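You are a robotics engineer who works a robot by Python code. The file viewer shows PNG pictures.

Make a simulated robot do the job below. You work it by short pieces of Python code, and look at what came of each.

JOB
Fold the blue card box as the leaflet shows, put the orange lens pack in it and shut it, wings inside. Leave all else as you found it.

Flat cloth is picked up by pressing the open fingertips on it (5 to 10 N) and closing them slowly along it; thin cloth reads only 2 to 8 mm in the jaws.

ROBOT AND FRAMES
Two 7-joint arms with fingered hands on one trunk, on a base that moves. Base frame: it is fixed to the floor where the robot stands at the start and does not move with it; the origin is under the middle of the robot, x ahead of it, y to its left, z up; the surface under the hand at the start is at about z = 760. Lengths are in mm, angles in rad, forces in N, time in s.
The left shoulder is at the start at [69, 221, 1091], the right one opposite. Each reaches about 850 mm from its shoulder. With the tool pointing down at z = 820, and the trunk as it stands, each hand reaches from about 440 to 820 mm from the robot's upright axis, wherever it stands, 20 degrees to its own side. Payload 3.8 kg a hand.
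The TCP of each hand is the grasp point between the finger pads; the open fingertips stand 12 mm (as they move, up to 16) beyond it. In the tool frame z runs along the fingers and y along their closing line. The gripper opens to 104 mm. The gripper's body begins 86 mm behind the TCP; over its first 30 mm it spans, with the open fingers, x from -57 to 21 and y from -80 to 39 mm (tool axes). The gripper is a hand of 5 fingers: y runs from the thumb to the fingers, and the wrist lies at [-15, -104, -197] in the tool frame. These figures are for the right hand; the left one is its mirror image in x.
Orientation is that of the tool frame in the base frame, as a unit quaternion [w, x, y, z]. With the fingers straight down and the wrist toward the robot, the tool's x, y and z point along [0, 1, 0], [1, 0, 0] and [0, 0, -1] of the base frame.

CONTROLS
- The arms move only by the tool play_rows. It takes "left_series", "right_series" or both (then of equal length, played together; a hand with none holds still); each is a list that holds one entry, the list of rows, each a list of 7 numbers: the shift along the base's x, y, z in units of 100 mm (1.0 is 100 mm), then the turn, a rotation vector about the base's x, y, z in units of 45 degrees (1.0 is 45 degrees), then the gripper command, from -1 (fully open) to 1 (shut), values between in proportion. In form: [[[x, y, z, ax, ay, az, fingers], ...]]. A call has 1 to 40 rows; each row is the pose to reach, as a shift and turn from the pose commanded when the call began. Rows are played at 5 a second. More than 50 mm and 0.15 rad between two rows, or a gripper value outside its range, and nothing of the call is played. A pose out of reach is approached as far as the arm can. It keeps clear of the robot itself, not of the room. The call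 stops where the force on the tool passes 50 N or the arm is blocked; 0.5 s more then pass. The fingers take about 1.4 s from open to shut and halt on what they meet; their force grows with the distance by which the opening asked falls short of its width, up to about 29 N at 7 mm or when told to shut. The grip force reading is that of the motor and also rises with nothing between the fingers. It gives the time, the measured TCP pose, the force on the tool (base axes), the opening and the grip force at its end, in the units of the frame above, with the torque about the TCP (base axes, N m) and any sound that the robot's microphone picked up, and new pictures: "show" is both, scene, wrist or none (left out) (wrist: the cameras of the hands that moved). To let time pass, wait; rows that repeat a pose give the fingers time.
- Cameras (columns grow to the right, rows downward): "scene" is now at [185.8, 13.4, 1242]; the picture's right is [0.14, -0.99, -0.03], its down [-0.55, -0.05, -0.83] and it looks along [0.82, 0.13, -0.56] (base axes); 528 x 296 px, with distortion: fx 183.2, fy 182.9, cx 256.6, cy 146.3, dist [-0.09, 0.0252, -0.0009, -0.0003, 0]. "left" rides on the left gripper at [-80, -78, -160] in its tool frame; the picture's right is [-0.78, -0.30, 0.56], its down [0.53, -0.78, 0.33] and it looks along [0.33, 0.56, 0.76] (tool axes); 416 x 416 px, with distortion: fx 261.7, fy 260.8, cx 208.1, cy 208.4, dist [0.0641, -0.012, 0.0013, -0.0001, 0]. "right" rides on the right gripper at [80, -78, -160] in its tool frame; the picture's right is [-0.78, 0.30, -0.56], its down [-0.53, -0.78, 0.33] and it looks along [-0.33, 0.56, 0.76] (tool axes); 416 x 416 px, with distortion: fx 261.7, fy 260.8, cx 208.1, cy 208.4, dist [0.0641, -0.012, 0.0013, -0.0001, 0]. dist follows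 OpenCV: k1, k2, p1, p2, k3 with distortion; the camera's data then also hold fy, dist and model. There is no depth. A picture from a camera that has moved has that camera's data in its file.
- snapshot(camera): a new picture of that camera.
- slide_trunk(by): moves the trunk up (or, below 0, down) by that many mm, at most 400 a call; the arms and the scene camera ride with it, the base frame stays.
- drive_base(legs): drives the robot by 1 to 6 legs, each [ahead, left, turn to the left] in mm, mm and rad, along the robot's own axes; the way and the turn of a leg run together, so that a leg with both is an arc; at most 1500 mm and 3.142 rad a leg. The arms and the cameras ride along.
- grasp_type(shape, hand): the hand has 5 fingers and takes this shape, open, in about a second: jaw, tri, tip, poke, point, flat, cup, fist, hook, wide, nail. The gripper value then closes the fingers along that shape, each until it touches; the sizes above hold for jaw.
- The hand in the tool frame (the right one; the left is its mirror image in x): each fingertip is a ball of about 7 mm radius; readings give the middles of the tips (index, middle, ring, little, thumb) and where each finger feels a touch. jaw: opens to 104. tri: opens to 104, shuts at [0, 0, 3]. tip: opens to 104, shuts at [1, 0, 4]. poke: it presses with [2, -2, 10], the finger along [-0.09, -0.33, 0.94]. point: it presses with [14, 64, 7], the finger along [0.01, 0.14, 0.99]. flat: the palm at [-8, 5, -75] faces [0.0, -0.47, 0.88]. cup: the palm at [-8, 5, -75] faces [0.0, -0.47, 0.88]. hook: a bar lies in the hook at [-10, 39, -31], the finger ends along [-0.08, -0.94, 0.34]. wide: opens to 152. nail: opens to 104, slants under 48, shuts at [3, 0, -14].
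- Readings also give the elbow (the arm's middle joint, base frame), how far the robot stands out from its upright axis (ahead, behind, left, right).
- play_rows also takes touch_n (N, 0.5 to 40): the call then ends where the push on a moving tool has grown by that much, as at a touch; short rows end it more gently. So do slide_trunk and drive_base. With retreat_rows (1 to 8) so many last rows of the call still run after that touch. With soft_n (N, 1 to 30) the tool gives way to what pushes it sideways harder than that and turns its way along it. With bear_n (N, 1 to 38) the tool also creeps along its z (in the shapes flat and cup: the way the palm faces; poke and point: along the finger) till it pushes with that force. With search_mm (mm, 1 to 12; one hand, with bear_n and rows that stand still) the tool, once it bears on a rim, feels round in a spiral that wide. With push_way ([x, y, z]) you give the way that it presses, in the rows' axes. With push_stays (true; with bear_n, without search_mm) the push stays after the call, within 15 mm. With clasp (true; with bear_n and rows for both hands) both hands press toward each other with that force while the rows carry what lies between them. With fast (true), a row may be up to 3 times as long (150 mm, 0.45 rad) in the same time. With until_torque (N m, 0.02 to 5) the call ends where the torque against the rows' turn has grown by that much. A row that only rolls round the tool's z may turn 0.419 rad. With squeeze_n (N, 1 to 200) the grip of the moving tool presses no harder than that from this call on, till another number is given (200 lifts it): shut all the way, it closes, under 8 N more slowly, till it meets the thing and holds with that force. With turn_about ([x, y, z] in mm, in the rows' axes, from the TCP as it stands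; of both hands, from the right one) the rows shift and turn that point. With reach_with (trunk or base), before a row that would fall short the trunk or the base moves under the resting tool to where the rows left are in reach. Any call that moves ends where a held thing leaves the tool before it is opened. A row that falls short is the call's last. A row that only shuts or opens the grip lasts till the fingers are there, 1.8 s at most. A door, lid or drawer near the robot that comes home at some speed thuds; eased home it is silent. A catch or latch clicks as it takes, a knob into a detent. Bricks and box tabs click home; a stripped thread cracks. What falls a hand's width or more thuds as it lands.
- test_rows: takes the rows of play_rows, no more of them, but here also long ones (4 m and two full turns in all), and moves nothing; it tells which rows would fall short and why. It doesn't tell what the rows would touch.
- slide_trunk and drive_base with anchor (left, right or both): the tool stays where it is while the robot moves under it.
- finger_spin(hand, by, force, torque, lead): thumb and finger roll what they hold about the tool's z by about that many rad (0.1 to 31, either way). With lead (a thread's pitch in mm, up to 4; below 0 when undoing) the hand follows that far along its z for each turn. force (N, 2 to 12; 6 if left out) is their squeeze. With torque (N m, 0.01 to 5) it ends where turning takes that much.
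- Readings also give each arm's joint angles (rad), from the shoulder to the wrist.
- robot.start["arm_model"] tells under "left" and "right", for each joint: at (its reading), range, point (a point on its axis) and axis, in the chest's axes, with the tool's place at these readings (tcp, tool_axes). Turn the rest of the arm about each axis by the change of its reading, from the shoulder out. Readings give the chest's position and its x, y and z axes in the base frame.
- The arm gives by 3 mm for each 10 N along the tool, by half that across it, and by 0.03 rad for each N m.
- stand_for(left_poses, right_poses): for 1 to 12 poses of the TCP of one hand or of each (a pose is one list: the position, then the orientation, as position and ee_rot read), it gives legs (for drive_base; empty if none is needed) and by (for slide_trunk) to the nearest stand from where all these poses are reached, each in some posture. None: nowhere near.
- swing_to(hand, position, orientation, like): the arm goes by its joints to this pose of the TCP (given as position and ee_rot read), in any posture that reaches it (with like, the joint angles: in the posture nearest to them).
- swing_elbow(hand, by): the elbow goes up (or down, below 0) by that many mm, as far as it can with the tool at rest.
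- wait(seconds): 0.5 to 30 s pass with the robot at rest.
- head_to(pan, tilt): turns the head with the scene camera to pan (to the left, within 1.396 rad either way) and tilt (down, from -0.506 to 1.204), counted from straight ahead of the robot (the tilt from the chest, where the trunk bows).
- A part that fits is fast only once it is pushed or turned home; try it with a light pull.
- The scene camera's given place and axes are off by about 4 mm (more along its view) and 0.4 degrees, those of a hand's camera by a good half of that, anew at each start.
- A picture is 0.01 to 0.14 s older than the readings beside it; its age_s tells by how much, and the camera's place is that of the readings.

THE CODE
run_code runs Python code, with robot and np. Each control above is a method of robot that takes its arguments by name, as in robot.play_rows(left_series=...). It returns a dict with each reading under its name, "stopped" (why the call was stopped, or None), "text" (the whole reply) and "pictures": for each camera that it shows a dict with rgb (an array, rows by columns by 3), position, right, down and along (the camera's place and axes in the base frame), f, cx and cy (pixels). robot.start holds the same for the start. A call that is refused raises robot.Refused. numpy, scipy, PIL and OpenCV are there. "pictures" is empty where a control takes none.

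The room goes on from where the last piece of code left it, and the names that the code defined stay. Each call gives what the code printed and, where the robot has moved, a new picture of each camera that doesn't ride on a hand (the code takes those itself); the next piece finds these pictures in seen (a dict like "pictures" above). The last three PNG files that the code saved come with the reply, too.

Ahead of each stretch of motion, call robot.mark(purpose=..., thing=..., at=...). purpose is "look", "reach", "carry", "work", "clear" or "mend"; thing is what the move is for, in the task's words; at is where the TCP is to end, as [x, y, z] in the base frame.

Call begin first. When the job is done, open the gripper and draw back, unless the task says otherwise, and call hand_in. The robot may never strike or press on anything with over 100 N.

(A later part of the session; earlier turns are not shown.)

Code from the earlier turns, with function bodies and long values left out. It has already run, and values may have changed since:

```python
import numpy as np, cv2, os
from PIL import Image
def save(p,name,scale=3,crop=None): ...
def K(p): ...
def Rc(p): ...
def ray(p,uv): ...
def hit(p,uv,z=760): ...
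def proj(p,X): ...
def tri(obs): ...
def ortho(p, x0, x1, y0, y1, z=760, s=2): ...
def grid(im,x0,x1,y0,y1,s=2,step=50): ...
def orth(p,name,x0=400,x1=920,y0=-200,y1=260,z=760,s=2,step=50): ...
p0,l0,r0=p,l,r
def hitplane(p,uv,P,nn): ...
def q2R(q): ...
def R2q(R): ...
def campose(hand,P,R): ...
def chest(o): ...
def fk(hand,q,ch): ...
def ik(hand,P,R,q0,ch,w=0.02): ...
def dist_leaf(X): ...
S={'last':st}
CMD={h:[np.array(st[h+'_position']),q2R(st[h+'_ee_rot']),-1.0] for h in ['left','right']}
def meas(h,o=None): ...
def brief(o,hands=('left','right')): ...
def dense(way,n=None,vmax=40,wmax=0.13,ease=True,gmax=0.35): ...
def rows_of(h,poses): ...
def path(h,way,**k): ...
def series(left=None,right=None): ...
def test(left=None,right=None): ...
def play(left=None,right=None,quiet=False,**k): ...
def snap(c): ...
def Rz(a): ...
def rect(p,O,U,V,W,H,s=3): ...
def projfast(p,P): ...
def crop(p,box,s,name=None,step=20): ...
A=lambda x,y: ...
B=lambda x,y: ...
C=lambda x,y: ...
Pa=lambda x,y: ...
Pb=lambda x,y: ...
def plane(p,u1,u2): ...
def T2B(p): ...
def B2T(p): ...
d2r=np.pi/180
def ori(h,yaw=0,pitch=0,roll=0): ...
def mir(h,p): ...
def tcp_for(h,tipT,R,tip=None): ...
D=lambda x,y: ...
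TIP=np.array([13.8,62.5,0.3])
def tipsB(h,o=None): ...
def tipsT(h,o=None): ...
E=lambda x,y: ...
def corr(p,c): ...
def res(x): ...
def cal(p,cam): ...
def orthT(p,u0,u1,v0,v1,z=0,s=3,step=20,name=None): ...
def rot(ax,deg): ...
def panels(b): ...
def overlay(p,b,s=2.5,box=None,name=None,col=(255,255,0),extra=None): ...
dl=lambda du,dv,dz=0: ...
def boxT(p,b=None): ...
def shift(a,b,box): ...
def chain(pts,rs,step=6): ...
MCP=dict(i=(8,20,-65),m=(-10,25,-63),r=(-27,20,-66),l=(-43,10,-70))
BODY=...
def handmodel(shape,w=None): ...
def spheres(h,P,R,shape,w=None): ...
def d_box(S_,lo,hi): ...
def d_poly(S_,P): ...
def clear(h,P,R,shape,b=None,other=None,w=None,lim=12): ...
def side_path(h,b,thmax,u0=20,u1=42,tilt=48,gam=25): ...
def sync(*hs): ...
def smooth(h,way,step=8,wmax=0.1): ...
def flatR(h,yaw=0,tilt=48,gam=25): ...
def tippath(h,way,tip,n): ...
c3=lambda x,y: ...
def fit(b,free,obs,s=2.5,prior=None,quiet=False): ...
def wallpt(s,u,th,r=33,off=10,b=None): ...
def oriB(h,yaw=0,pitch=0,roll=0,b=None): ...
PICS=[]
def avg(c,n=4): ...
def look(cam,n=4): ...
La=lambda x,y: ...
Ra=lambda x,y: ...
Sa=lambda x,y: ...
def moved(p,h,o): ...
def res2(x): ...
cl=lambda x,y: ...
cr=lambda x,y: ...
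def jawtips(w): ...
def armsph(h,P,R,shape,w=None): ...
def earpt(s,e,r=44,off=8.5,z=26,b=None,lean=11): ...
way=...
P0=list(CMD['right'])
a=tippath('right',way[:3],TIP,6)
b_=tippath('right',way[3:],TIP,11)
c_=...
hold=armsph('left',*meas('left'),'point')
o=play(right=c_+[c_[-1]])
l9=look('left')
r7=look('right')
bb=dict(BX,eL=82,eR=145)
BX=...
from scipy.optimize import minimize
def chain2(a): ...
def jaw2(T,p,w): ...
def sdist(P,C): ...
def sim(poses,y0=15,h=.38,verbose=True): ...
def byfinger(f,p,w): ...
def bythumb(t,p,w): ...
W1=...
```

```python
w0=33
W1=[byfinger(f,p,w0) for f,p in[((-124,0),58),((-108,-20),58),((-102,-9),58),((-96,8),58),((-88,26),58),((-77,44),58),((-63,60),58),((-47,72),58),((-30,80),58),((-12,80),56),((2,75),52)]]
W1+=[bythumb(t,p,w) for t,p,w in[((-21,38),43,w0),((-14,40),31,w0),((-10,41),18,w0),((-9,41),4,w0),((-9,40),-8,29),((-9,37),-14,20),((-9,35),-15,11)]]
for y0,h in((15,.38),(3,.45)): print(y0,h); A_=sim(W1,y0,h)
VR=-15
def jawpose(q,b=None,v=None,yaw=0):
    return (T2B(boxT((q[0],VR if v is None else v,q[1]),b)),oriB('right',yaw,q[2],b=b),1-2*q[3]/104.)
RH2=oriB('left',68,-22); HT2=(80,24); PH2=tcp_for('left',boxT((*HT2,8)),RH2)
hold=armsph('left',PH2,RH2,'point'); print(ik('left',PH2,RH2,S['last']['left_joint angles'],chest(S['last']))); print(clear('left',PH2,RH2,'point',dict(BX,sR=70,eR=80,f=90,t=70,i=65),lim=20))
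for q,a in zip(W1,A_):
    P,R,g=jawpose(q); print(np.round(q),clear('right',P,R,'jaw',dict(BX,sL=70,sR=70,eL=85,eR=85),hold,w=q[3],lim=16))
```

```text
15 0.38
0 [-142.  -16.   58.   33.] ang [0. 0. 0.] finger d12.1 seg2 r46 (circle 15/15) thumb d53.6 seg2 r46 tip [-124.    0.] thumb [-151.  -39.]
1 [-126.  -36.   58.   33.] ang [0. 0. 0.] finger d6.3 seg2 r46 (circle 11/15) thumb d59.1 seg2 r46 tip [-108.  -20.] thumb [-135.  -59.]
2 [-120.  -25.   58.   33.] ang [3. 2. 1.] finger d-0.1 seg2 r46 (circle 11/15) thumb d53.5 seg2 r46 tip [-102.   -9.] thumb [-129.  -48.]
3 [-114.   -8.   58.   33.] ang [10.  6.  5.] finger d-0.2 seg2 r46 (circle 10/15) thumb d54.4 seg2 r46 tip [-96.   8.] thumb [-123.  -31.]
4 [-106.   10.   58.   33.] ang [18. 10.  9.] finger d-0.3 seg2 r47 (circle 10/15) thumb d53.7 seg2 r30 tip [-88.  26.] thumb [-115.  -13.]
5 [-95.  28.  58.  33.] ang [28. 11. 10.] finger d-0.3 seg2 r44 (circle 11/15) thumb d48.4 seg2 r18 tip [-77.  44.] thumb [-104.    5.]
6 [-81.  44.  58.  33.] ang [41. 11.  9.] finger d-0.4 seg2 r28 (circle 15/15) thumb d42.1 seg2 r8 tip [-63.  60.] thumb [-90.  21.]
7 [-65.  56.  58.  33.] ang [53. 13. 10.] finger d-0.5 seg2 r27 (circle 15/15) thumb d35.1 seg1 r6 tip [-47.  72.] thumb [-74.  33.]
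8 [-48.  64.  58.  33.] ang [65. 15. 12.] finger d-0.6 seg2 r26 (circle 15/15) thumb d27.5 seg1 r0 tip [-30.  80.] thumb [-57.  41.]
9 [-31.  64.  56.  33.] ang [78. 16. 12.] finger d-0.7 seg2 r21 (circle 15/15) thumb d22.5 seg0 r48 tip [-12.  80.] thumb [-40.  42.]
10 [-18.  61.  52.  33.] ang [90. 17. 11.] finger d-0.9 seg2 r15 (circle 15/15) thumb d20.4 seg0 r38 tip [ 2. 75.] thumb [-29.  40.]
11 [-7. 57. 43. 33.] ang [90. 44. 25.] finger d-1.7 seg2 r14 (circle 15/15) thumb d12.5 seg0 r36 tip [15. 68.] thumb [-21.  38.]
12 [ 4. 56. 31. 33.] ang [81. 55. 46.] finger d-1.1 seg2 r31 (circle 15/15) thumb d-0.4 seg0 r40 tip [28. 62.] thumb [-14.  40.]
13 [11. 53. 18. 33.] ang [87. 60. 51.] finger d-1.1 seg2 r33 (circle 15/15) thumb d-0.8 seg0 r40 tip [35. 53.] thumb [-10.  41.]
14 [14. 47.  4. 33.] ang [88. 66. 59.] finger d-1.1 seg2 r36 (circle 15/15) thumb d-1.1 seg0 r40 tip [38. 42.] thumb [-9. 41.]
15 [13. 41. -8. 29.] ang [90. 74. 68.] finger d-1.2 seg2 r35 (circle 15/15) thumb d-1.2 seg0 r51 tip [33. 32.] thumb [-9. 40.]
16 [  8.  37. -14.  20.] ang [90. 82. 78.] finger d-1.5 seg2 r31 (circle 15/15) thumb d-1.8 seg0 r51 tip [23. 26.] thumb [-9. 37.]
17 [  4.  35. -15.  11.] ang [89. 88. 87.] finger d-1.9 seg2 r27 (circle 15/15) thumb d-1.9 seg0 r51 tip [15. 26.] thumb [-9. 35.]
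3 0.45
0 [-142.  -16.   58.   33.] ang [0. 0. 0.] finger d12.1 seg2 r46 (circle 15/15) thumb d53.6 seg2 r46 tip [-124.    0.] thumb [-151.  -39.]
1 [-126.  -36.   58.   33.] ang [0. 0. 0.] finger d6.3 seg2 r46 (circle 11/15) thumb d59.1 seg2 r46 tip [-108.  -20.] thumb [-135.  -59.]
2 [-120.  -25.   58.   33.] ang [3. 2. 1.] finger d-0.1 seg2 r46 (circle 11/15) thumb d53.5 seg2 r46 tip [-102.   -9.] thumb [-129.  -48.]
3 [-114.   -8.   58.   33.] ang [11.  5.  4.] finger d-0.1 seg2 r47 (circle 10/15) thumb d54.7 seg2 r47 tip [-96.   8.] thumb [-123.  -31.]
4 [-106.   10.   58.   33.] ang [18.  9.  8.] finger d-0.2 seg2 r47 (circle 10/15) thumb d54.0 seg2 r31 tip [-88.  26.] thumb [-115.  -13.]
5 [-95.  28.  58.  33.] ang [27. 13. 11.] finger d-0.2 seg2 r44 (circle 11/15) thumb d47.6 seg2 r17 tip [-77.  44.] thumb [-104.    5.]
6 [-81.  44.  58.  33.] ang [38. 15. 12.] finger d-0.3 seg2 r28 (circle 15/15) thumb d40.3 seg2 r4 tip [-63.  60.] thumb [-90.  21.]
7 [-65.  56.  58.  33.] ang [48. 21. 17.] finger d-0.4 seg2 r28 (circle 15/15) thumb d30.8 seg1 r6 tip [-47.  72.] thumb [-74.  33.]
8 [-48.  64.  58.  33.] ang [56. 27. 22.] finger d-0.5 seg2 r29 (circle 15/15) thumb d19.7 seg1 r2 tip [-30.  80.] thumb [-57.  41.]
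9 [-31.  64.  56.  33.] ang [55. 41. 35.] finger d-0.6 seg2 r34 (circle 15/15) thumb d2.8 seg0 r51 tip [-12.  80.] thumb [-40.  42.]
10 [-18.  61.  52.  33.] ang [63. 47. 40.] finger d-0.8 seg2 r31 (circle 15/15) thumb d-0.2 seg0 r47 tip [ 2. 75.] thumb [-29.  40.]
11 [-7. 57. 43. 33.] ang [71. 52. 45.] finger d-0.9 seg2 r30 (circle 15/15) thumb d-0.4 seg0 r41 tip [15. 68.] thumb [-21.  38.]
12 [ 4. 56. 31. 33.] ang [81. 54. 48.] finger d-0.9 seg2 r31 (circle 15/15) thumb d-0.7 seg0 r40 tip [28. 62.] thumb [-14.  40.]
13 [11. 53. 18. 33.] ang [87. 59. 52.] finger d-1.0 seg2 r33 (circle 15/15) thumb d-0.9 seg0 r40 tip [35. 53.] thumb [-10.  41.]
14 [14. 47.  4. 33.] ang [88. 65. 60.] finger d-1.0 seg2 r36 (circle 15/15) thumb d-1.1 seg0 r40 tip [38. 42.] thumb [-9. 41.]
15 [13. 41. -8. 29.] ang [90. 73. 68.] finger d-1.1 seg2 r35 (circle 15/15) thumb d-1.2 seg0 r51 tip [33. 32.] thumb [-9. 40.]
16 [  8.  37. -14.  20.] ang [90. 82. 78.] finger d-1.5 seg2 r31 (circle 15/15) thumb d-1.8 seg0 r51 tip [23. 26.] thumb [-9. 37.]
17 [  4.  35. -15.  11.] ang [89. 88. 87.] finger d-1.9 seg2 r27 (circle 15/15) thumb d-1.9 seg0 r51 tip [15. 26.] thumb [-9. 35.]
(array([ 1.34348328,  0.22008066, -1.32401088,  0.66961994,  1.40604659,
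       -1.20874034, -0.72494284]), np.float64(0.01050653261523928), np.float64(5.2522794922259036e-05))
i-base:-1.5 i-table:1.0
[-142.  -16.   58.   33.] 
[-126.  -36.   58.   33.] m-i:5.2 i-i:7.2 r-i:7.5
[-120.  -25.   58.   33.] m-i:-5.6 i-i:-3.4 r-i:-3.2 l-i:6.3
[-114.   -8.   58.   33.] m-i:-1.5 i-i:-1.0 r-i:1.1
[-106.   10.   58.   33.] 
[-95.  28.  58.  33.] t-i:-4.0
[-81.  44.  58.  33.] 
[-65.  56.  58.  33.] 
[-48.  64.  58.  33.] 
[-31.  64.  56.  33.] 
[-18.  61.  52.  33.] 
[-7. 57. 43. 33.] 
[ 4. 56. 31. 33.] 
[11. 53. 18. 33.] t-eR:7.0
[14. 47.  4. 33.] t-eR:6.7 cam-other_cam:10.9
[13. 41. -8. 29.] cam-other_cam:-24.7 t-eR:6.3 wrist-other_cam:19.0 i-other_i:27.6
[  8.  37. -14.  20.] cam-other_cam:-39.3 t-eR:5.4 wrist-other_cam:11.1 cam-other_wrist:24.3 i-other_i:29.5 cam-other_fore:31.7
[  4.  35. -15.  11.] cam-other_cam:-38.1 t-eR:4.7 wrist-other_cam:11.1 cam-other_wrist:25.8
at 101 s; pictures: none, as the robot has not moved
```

```python
sync('left','right')
a=tippath('right',[(boxT((-6,-62,31)),oriB('right',10,-17)),(boxT((-32,-50,34)),oriB('right',8,-12))],TIP,5)
P0=list(CMD['right']); CMD['right']=list(a[-1])
pre=jawpose((-162,18,58,104))
mid=jawpose((-120,50,20,104))
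b_=path('right',[mid,pre],wmax=.14); CMD['right']=P0
pr=a+b_
pl=[tuple(CMD['left'])]*5+tippath('left',[(tipsT('left')[0]+[4,0,14],CMD['left'][1]),(boxT((*HT2,24)),RH2),(boxT((*HT2,12)),RH2)],TIP,7)
print(len(pr),[clear('right',P,R,'point',dict(BX,sR=70,eR=80),lim=12) for P,R,g in pr[3:]])
t=test(left=pl,right=pr+[jawpose(q) for q in W1[:15]])
q=S['last']['right_joint angles']
for ps in pr[::3]+[jawpose(x) for x in W1[::2]]:
    q,e1,e2=ik('right',ps[0],ps[1],q,chest(S['last'])); pt=fk('right',q,chest(S['last']))[2]; print(round(e1,1),q.round(2),B2T(pt[3]).round(),B2T(pt[5]).round())
```

```text
16 ['', '', '', '', '', '', '', '', '', '', '', '', '']
every row is in reach
left fingertips at the last pose, as now bent (base frame): [[532.0, 63.0, 765.0], [535.0, 112.0, 845.0], [548.0, 119.0, 851.0], [560.0, 123.0, 856.0], [520.0, 79.0, 803.0]]
right fingertips at the last pose, as now bent (base frame): [[529.0, 34.0, 811.0], [459.0, 6.0, 864.0], [457.0, -9.0, 869.0], [458.0, -21.0, 873.0], [498.0, 36.0, 837.0]]
0.0 [ 0.88  0.43 -0.9   1.61  0.67 -1.51  0.56] [-291. -292.  221.] [-35. -91. 271.]
0.0 [ 0.78  0.47 -0.93  1.81  0.53 -1.5   0.73] [-315. -300.  204.] [-89. -68. 263.]
0.0 [ 0.69  0.5  -0.99  1.96  0.3  -1.45  0.89] [-336. -304.  191.] [-140.  -47.  250.]
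0.0 [ 0.55  0.47 -1.18  2.07 -0.31 -1.39  1.2 ] [-369. -293.  166.] [-228.    2.  203.]
0.0 [ 0.48  0.53 -1.43  1.98 -0.95 -1.33  1.58] [-398. -303.  159.] [-299.    8.  112.]
0.0 [ 0.46  0.49 -1.58  1.76 -1.35 -1.44  1.87] [-403. -290.  152.] [-331.    9.   34.]
0.0 [ 0.47  0.42 -1.58  1.59 -1.35 -1.4   1.97] [-395. -274.  147.] [-312.    8.   -0.]
0.0 [ 0.5   0.39 -1.56  1.51 -1.33 -1.37  2.01] [-386. -266.  147.] [-290.    7.   -9.]
0.0 [ 0.54  0.43 -1.53  1.63 -1.28 -1.34  1.92] [-379. -278.  155.] [-276.    7.   26.]
0.0 [ 0.59  0.45 -1.48  1.7  -1.21 -1.3   1.85] [-367. -284.  163.] [-251.    6.   60.]
0.0 [ 0.64  0.44 -1.44  1.69 -1.14 -1.25  1.82] [-351. -282.  170.] [-218.    5.   80.]
0.0 [ 0.69  0.41 -1.39  1.66 -0.97 -1.17  1.74] [-337. -278.  176.] [-185.    4.  100.]
0.0 [ 0.81  0.4  -1.29  1.7  -0.38 -1.14  1.41] [-306. -277.  198.] [-134.    2.  171.]
0.0 [ 0.95  0.28 -1.13  1.5   0.25 -1.26  1.02] [-268. -248.  223.] [-51.  -1. 237.]
0.0 [ 1.03  0.15 -1.04  1.23  0.53 -1.39  0.81] [-245. -214.  240.] [  8.  -3. 253.]
at 101 s; pictures: scene
```

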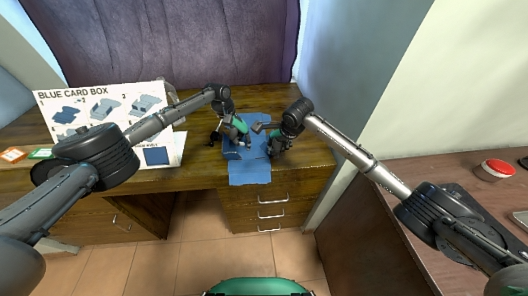

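```python
robot.mark(purpose='reach',thing='front wall of the blue card box',at=list(pr[-1][0]))
o=play(left=pl,right=pr); print(tipsT('left')[0]); sync('left','right')
o=robot.grasp_type(shape='jaw',hand='right'); S['last']=o; print(o['right_fingertips'])
robot.mark(purpose='work',thing='floor of the blue card box',at=list(CMD['left'][0]))
o=play(left=[tuple(CMD['left'])]*4,bear_n=13,push_way=[0,0,-1],push_stays=True); print(tipsT('left')[0])
l9=look('left'); r7=look('right'); p7=look('scene'); bb=dict(BX,sR=68,eR=80)
overlay(l9,bb,name='a.png'); overlay(r7,bb,name='b.png'); overlay(p7,bb,7,(190,90,330,230),'c.png')
```

```text
t 105.0 stopped None {}
  left [520.3, 122.8, 794.0] [-0.189, 0.956, 0.221, -0.045] F [-2.8, 1.3, 10.0] T [-0.5, -0.08, -0.11] w 95.8 g 0.1 elb [219.0, 259.1, 1074.6]
  right [293.9, 4.5, 778.7] [0.331, 0.597, 0.637, 0.357] F [-0.2, 0.2, -0.4] T [0.0, -0.04, 0.0] w 95.9 g 0.1 elb [20.5, -332.4, 906.5]
   > left_touch: [[-9.6, 67.8, 4.9], -, -, -, -]
   > left joints allow a turn about the tool's z of: [0.175, -1.92]
   > right joints allow a turn about the tool's z of: [1.92, -5.061]
[134.7  51.3  10.9]
[[5.4, 58.3, 3.0], [-10.6, 55.2, 3.7], [-27.6, 51.8, 0.5], [-43.2, 49.7, -14.9], [0.8, -55.9, 2.6]]
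(cmd reset to measured) left
t 107.2 stopped None {}
  left [520.4, 122.7, 793.7] [-0.186, 0.957, 0.22, -0.044] F [-3.7, 2.1, 13.0] T [-0.67, -0.15, -0.16] w 0.1 g 0.1 elb [222.4, 257.7, 1076.5]
   > left_mean force: [-2.98, 2.21, 12.18]
   > left_touch: [[-10.3, 68.7, 6.0], -, -, -, -]
   > right_mean force: [0.19, 0.13, 0.0]
   > left joints allow a turn about the tool's z of: [0.0, -1.92]
[134.1  51.9   9.7]
at 107 s; pictures: scene, a.png, b.png, c.png
```

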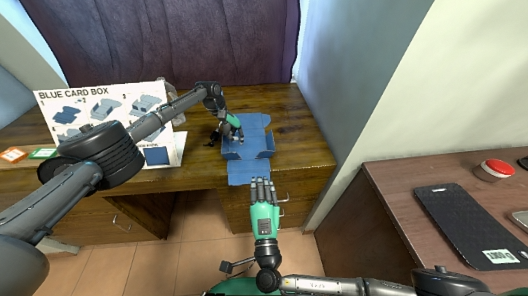

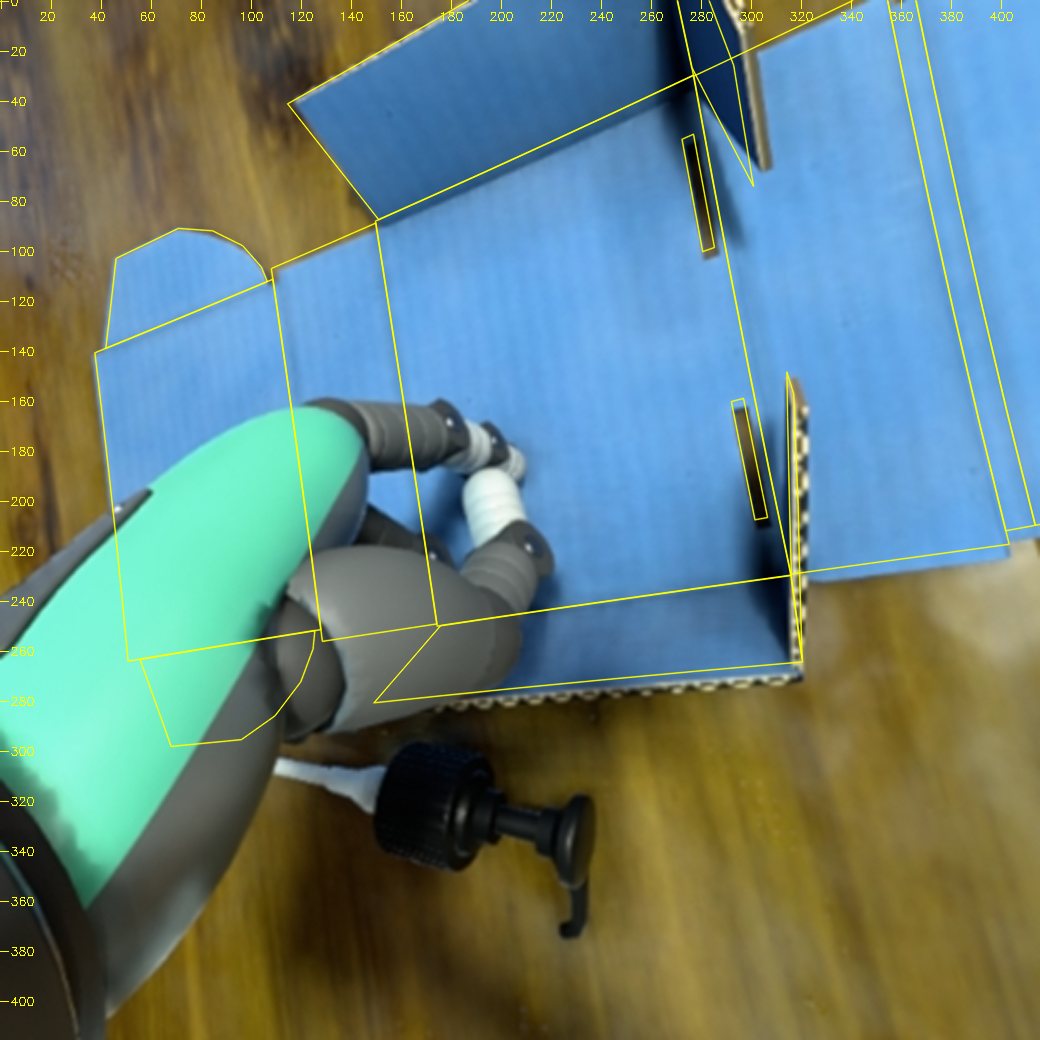

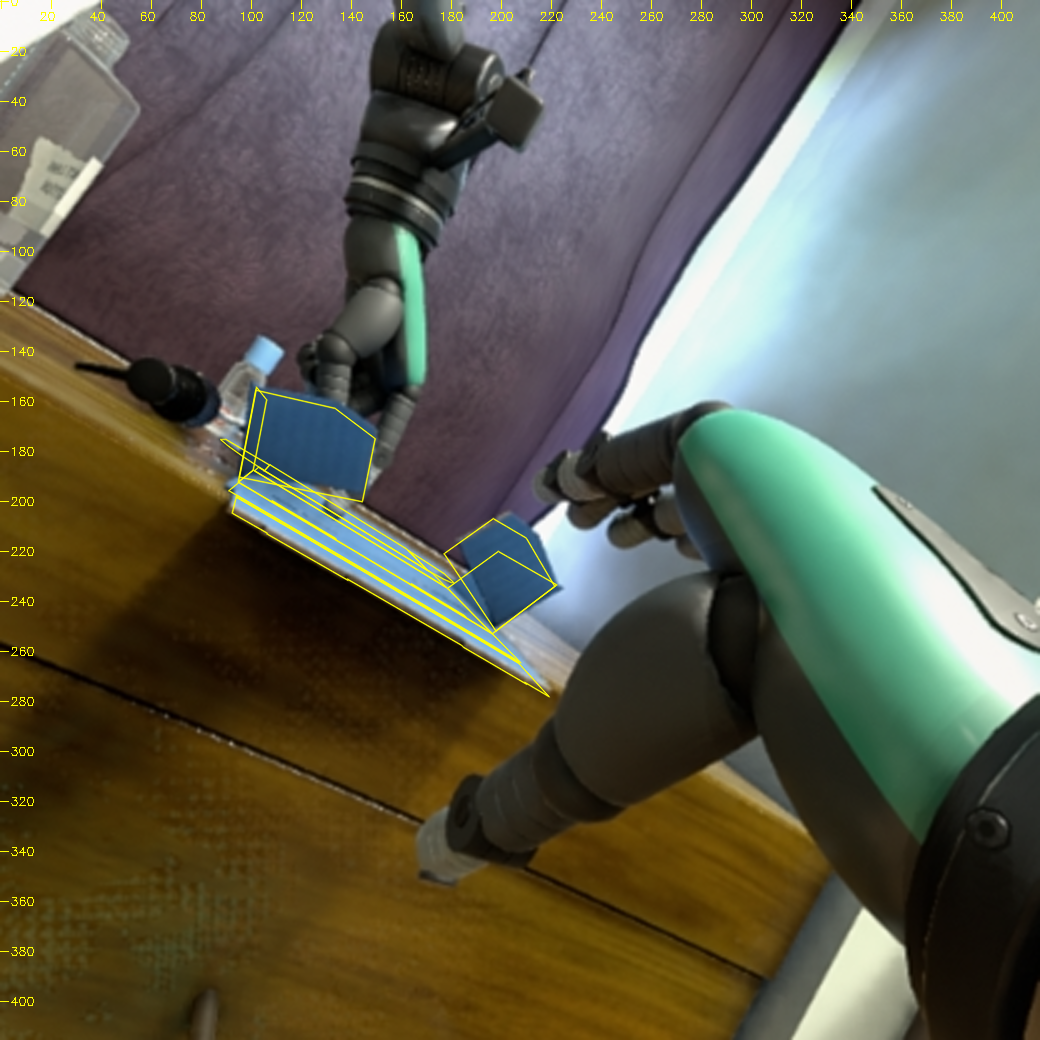

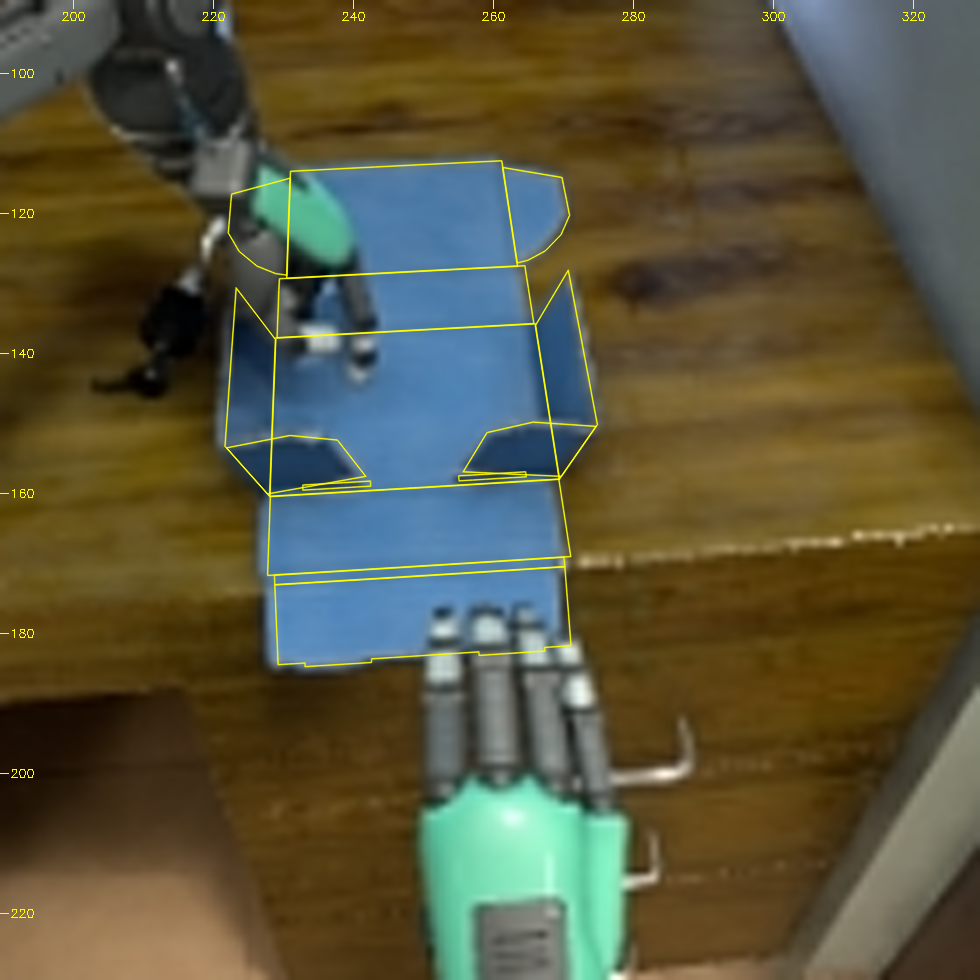

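```python
BX.update(u=54.3,v=27.5,yaw=-2.2,sL=66,sR=66,eL=80,eR=77)
sync('right')
pr=path('right',[jawpose(W1[0])],n=6)
robot.mark(purpose='reach',thing='front wall of the blue card box',at=list(pr[-1][0]))
o=play(right=pr); print(o['right_fingertips'],o['right_gripper_width'])
def inbox(X,b=None):
    b=b or BX; return ((np.array(X)-[b['u'],b['v'],0])@rot([0,0,1],b['yaw'])).round(1)
print(inbox(tipsT('right')))
```

```text
t 108.9 stopped None {}
  right [313.9, 7.7, 742.7] [0.329, 0.597, 0.639, 0.356] F [-1.0, 0.3, -0.5] T [-0.04, 0.02, 0.04] w 31.5 g 0.1 elb [28.4, -310.0, 902.2]
   > left_touch: [[-10.0, 69.0, 5.0], -, -, -, -]
   > right joints allow a turn about the tool's z of: [1.745, -5.236]
[[6.4, 22.6, 5.0], [-10.9, 23.0, 3.7], [-26.3, 23.1, 0.9], [-43.3, 27.3, -12.5], [0.3, -22.1, 2.8]] 31.5
[[-126.7   -9.2   -0.8]
 [-127.6  -26.4    0.2]
 [-129.9  -41.8    1.7]
 [-139.   -58.9   12.3]
 [-152.3  -15.1  -37.5]]
at 109 s; pictures: scene
```

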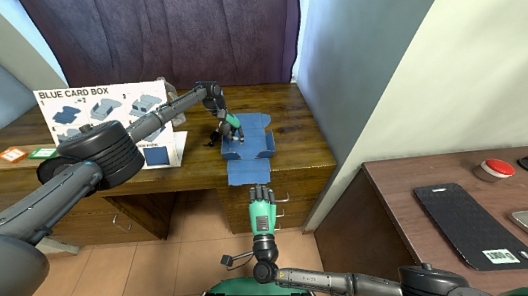

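```python
_hm=handmodel
def handmodel(shape,w=None):
    if shape!='jaw': return _hm(shape,w)
    m=dict(BODY); a=1-w/104.; y=6.5+w/2
    for k,x,dz in (('i',6,0),('m',-11,0),('r',-27,-3.5),('l',-43,-17)):
        zt=4+dz+3*a*(1-a)
        m[k]=chain([MCP[k],(x,55-a*27,-32+a*10+dz*.6),(x,y+a*9,zt-16+a*3),(x,y,zt)],[10.5,9,8,7])
    zt=2+4*a*(1-a)
    m['t']=chain([(8,-28,-95),(6,-31+a*5,-78),(2,-39+a*17,-50+a*2),(0,-49+a*34,zt-19-a*2),(0,-y,zt)],[14,16,11,9.5,7])
    return m
W1=[byfinger(f,p,w0) for f,p in[((-124,0),58),((-108,-20),58),((-102,-9),58),((-96,8),58),((-88,26),58),((-77,44),58),((-63,60),58),((-47,72),58),((-30,80),58),((-12,80),56),((2,75),52)]]
W1+=[bythumb(t,p,w) for t,p,w in[((-21,38),43,w0),((-14,40),31,w0),((-10,41),18,w0),((-9,41),4,w0),((-9,40),-8,29),((-9,37),-14,20),((-9,35),-15,11)]]
sync('right')
via=byfinger((-117,-14),58,w0)
pr=path('right',[jawpose(q) for q in [via]+W1[1:9]],vmax=11)
robot.mark(purpose='work',thing='front wall of the blue card box',at=list(pr[-1][0]))
o=play(right=pr); print(inbox(tipsT('right')),o['left_force'])
l9=look('left'); r7=look('right'); bb=dict(BX,f=63,t=17,i=13)
overlay(l9,bb,name='a.png'); overlay(r7,bb,name='b.png')
```

```text
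t 112.7 stopped None {}
  right [408.7, 14.1, 823.4] [0.332, 0.597, 0.641, 0.351] F [-1.9, -0.6, 0.5] T [-0.03, -0.05, -0.02] w 31.5 g 0.0 elb [77.0, -312.4, 923.6]
   > left_touch: [[-12.3, 67.9, 5.6], -, -, -, -]
   > right_touch: [-, [-11.2, 39.4, 1.4], -, -, -]
   > right joints allow a turn about the tool's z of: [1.745, -2.443]
[[-31.9  -9.3  80.8]
 [-32.5 -26.4  81. ]
 [-34.9 -41.8  82.6]
 [-44.  -58.7  93.4]
 [-58.1 -15.6  41.2]] [3.5, -2.3, 12.9]
at 113 s; pictures: scene, a.png, b.png
```

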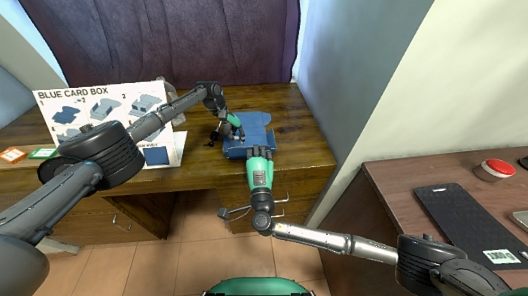

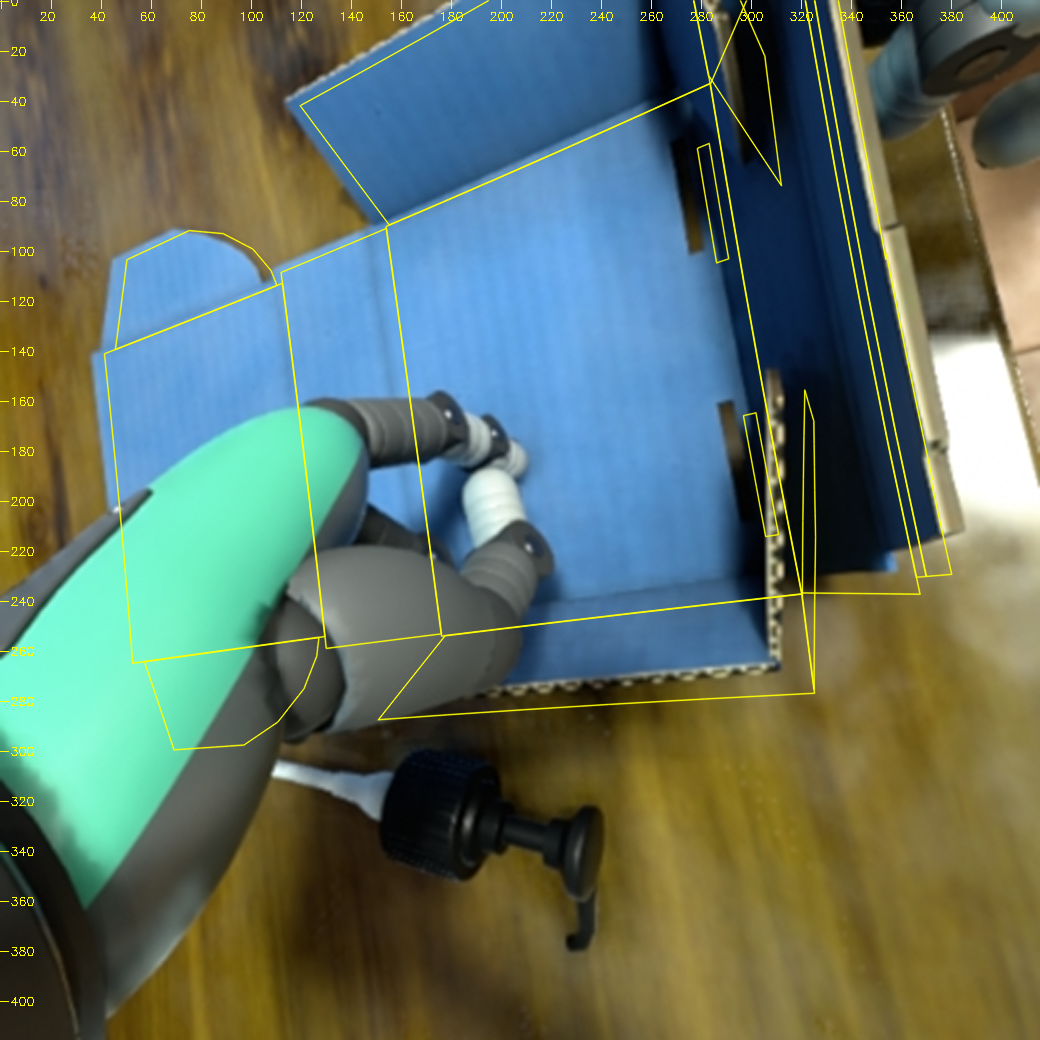

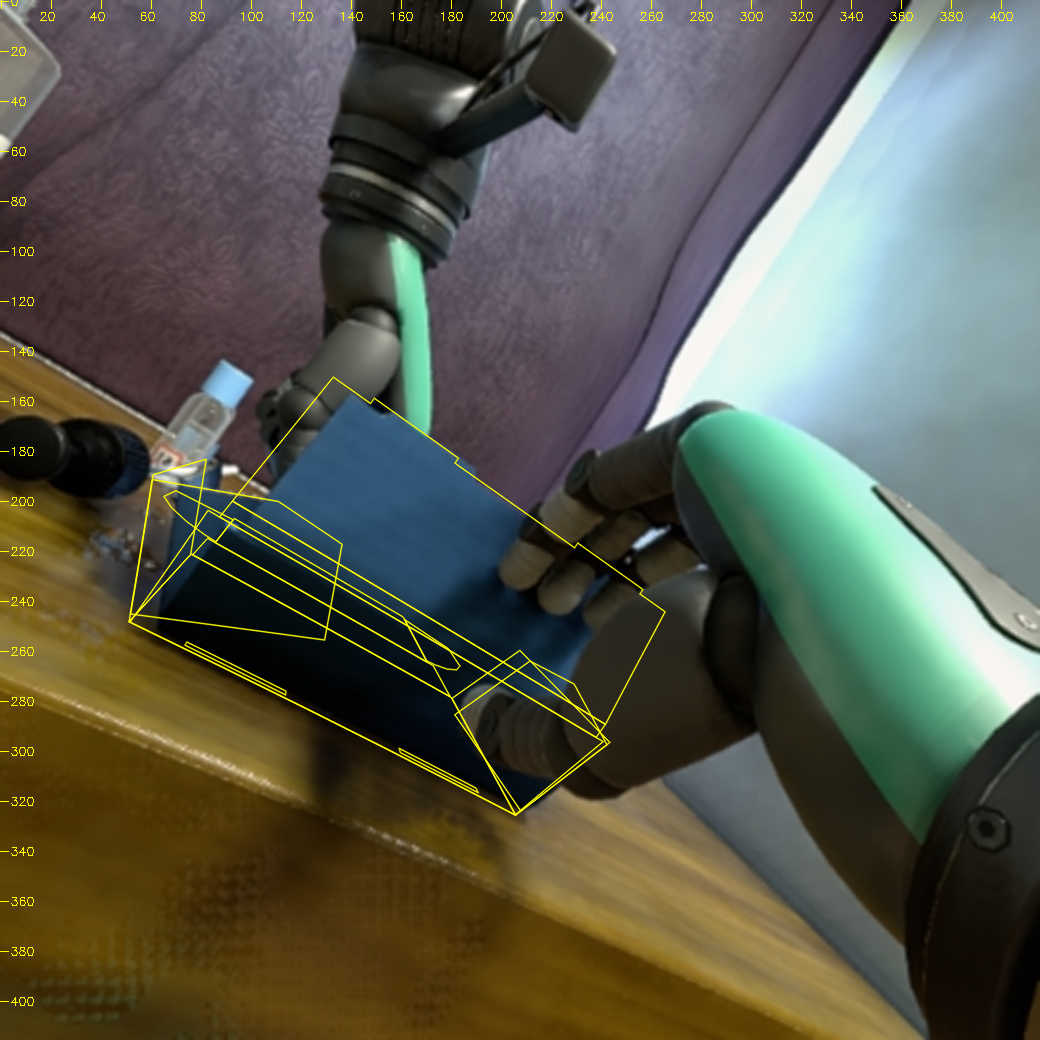

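```python
BX=fit(dict(BX,f=58,t=17,i=13),['u','v','yaw','f','t','i','sL','sR','eL'],[(l9,'slotR',0,(705,252)),(l9,'slotL',1,(718,402)),(l9,'sR',2,(285,100)),(l9,'sR',1,(372,226)),(l9,'l',3,(91,353)),(l9,'sL',3,(776,663)),(l9,'f',2,(895,570)),(l9,'i',2,(958,532)),(l9,'eL',4,(771,371)),
  (r7,'i',2,(349,396)),(r7,'f',1,(160,612)),(r7,'f',2,(213,519)),(r7,'i',(5,2),(430,441))],prior=dict(t=6,i=6))
overlay(l9,BX,name='a.png'); overlay(r7,BX,name='b.png')
print(inbox(tipsT('right')),inbox(tipsT('left'))[0]); P,R=meas('right'); print(inbox(B2T(P+R.apply([-11.2,39.4,1.4]))),chain2([BX['f'],BX['t'],BX['i']]).round())
```

```text
{'u': 60.9, 'v': 22.1, 'yaw': -1.7, 'sL': 68.9, 'sR': 62.9, 'eL': 80.3, 'eR': 77, 'f': 59.5, 't': 15.9, 'i': 11.5} res [-1.3, -0.5, -0.2, 1.0, -1.4, -0.3, -0.2, -1.7, 0.9, -0.0, 1.1, -0.4, -0.2, -0.0, 0.0, 0.1, 0.1, 1.5, -0.9, -1.5, -3.7, 5.1, 4.5, 1.7, 1.7]
[[-38.7  -3.8  80.8]
 [-39.5 -20.9  81. ]
 [-42.  -36.3  82.6]
 [-51.2 -53.1  93.4]
 [-65.   -9.9  41.2]] [75.2 27.8  9.4]
[-32.7 -21.2  96.1] [[  0.   2.]
 [-26.  45.]
 [-27.  51.]
 [-30.  98.]]
at 113 s; pictures: a.png, b.png
```

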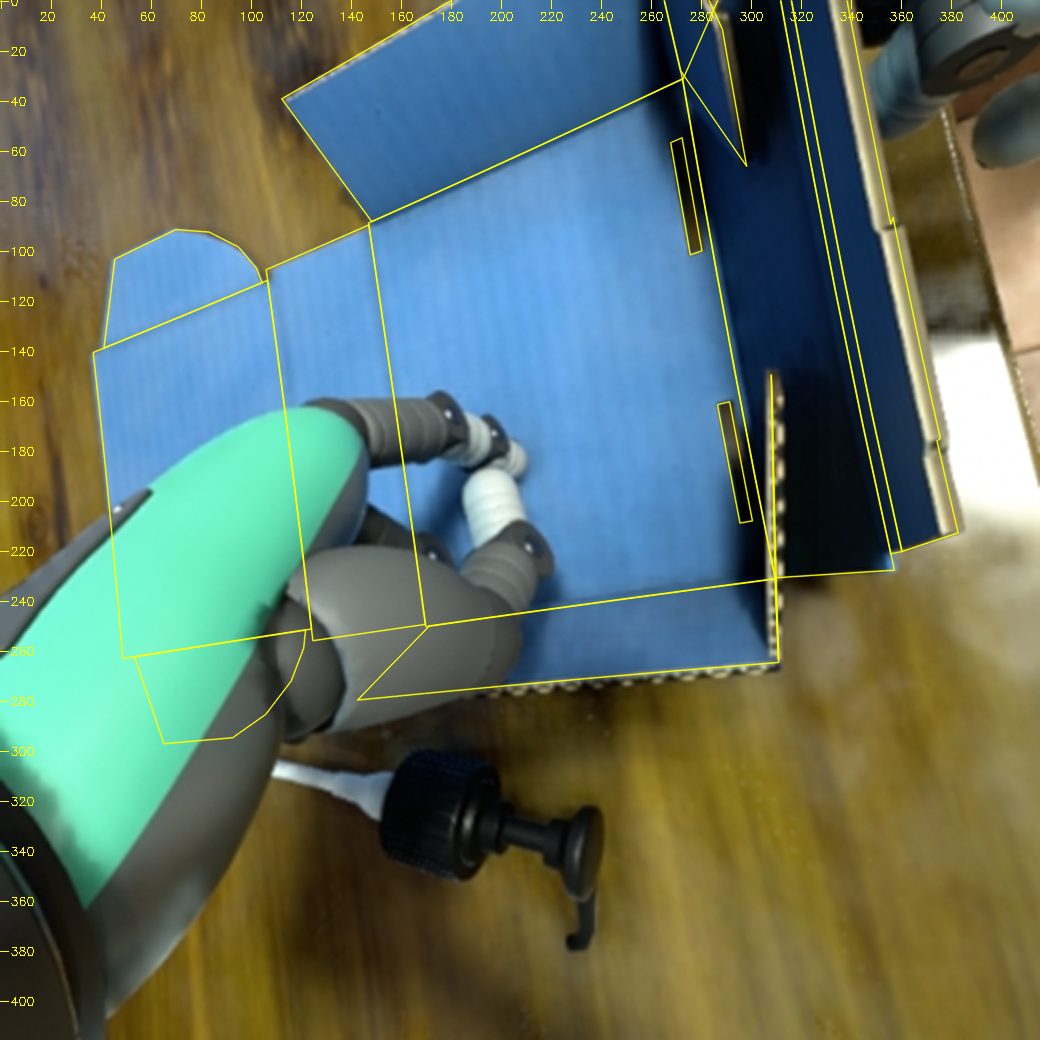

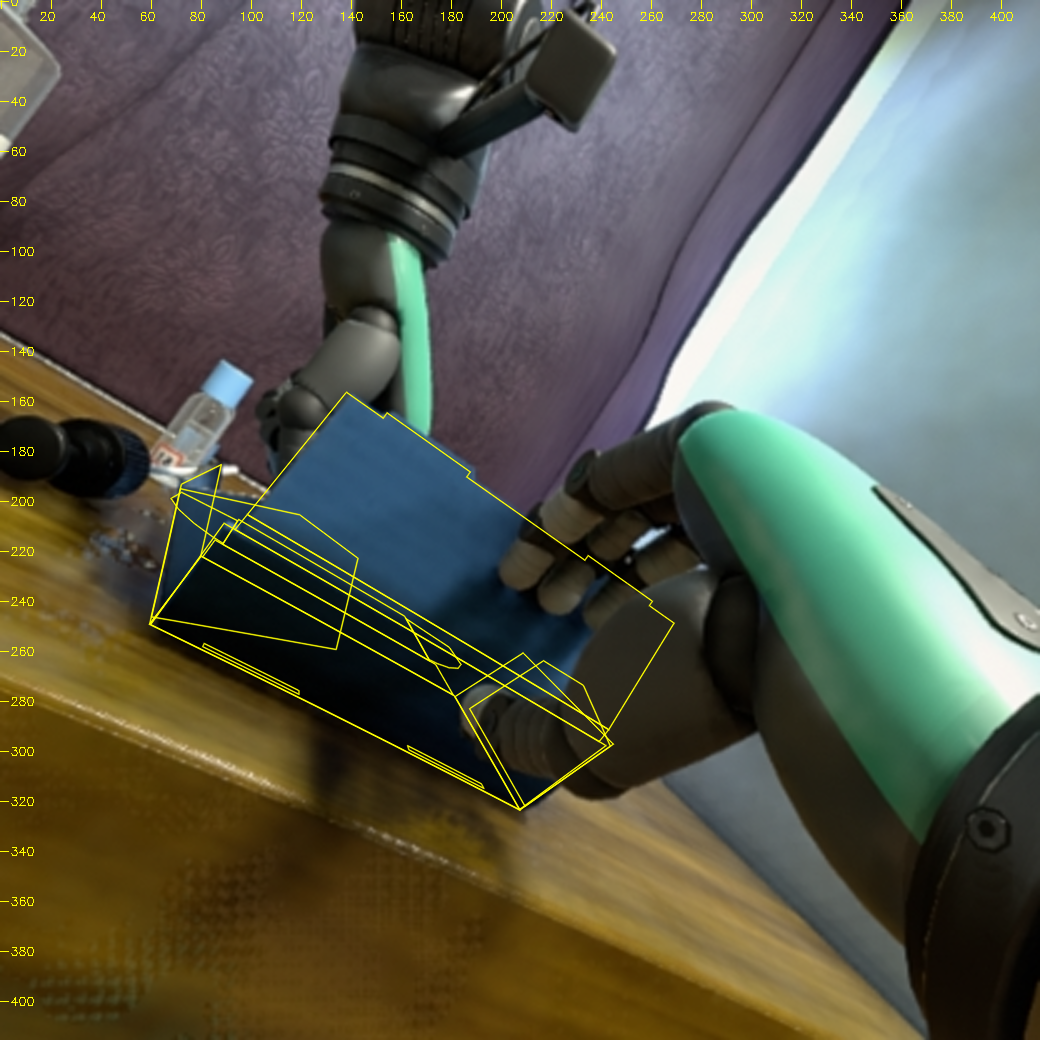

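```python
sync('right'); VR=-12
pr=path('right',[jawpose(q) for q in W1[8:13]],vmax=9,wmax=.08)
robot.mark(purpose='work',thing='inner wall of the blue card box',at=list(pr[-1][0]))
o=play(right=pr); print(inbox(tipsT('right')),o['left_force'],o['right_fingertips'])
l9=look('left'); r7=look('right'); bb=dict(BX,f=81,t=55,i=46)
overlay(l9,bb,name='a.png'); overlay(r7,bb,name='b.png')
```

```text
t 115.4 stopped None {}
  right [467.5, 17.4, 821.0] [0.181, 0.653, 0.707, 0.204] F [-5.8, -3.0, 11.6] T [0.1, -0.29, -0.03] w 32.3 g 0.0 elb [119.0, -301.9, 945.0]
   > left_touch: [[-11.1, 68.8, 5.1], -, -, -, [-18.7, -9.1, -51.0]]
   > right_touch: [[9.0, 22.5, 10.7], [-8.3, 20.7, 11.6], -, -, -]
   > right joints allow a turn about the tool's z of: [1.571, -1.571]
[[ 24.5  -5.3  70.4]
 [ 25.7 -22.1  69.8]
 [ 24.3 -37.5  72.1]
 [ 20.9 -54.7  85.5]
 [-14.9 -11.   45.6]] [4.2, 1.7, 13.3] [[5.9, 22.3, 2.8], [-10.9, 23.0, 3.7], [-26.3, 23.1, 0.9], [-43.3, 27.3, -12.5], [0.1, -24.2, 3.2]]
at 116 s; pictures: scene, a.png, b.png
```

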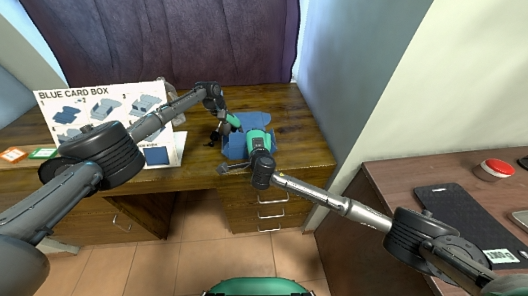

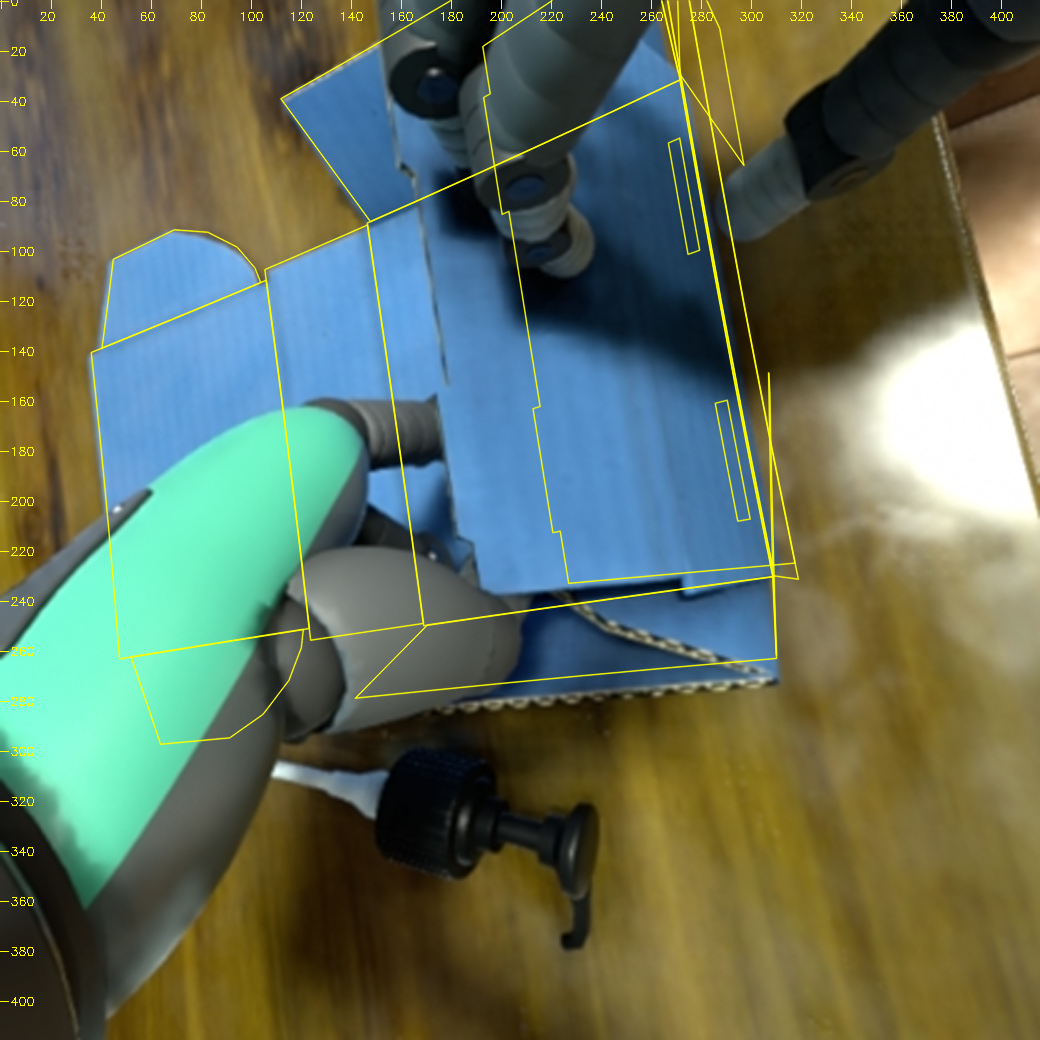

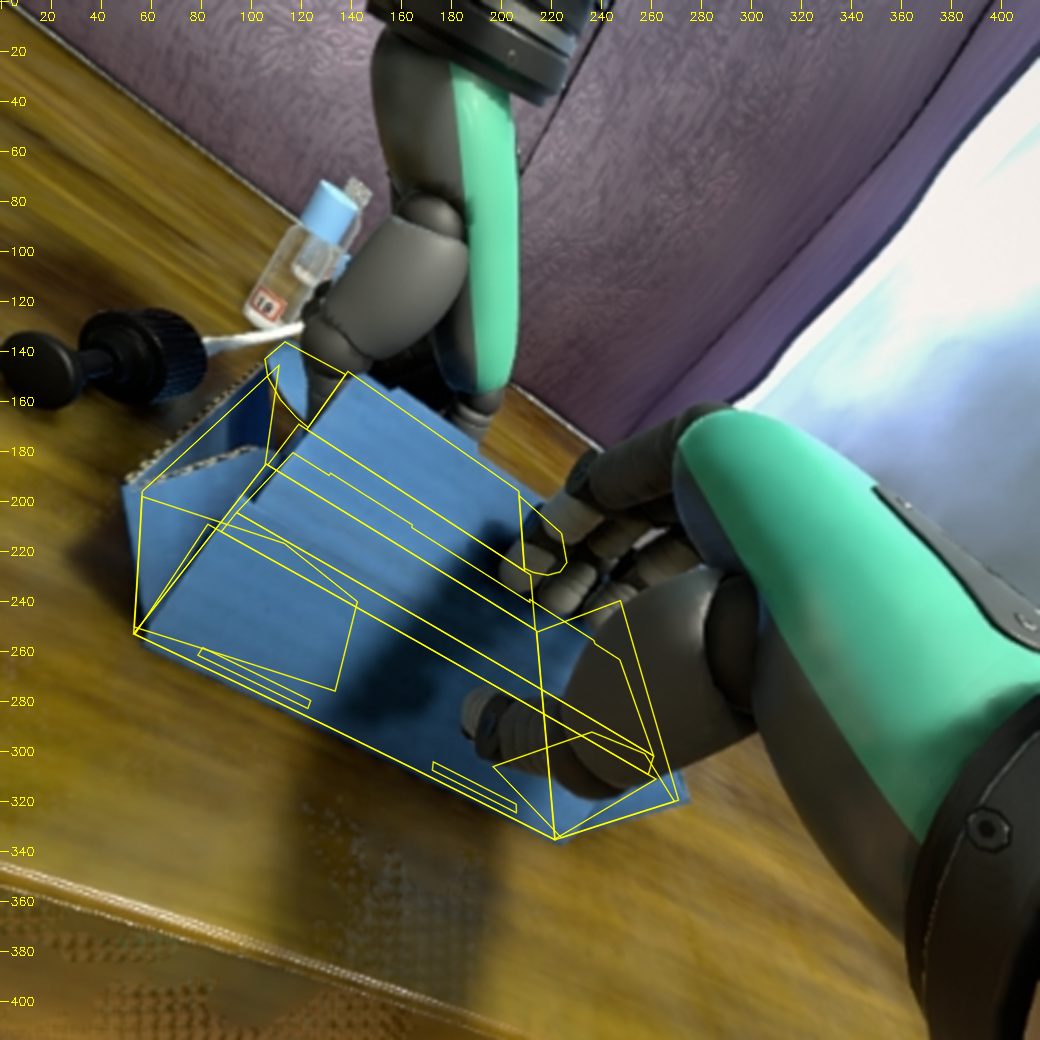

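```python
b1=fit(dict(BX,f=98,t=40,i=30,eL=130,eR=130,sL=62),['u','v','yaw','f','t','i','sL','sR','eL'],[(l9,'sR',2,(283,100)),(l9,'l',3,(90,353)),(l9,'wR',3,(172,228)),(l9,'sL',3,(776,680)),(l9,'sL',(2,3),(480,704)),(l9,'f',2,(683,597)),(l9,'i',2,(484,590)),(l9,'i',(5,2),(436,300)),(l9,'eL',2,(606,624)),
  (r7,'i',2,(347,372)),(r7,'f',1,(143,645)),(r7,'sL',3,(124,480)),(r7,'eL',2,(250,449)),(r7,'i',1,(252,502))],prior=dict(t=10,i=10))
overlay(l9,b1,name='a.png'); overlay(r7,b1,name='b.png')
Pn=panels(b1); print(inbox(Pn['eL'],b1),chain2([b1['f'],b1['t'],b1['i']]).round(),inbox(tipsT('right'),b1))
P,R=meas('left'); print('L thumb touch',inbox(B2T(P+R.apply([-18.7,-9.1,-51])),b1))
p7=look('scene'); crop(p7,(200,100,300,190),10,'c.png')
```

```text
{'u': 62.8, 'v': 22.5, 'yaw': -2.1, 'sL': 62.7, 'sR': 62.7, 'eL': 149.9, 'eR': 130, 'f': 99.4, 't': 11.3, 'i': 33.1} res [-2.0, -0.4, -0.4, -1.0, 0.2, 0.2, -2.5, 0.1, 1.0, 10.6, -1.8, 0.4, 2.6, -2.5, 3.3, -0.1, 0.6, -0.1, -2.2, -6.6, -0.2, 0.8, -2.2, 1.2, 2.7, -8.6]
[[ 0.  78.9  3.7]
 [-0.  98.6 41.8]
 [32.  82.1 50.3]
 [50.7 67.7 46.1]
 [50.7 52.8 17.2]] [[ 0.  2.]
 [ 8. 52.]
 [10. 57.]
 [48. 85.]] [[ 22.6  -5.6  70.4]
 [ 23.9 -22.4  69.8]
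 [ 22.7 -37.8  72.1]
 [ 19.4 -55.   85.5]
 [-16.7 -11.6  45.6]]
L thumb touch [50.3 70.4 83.9]
at 116 s; pictures: a.png, b.png, c.png
```

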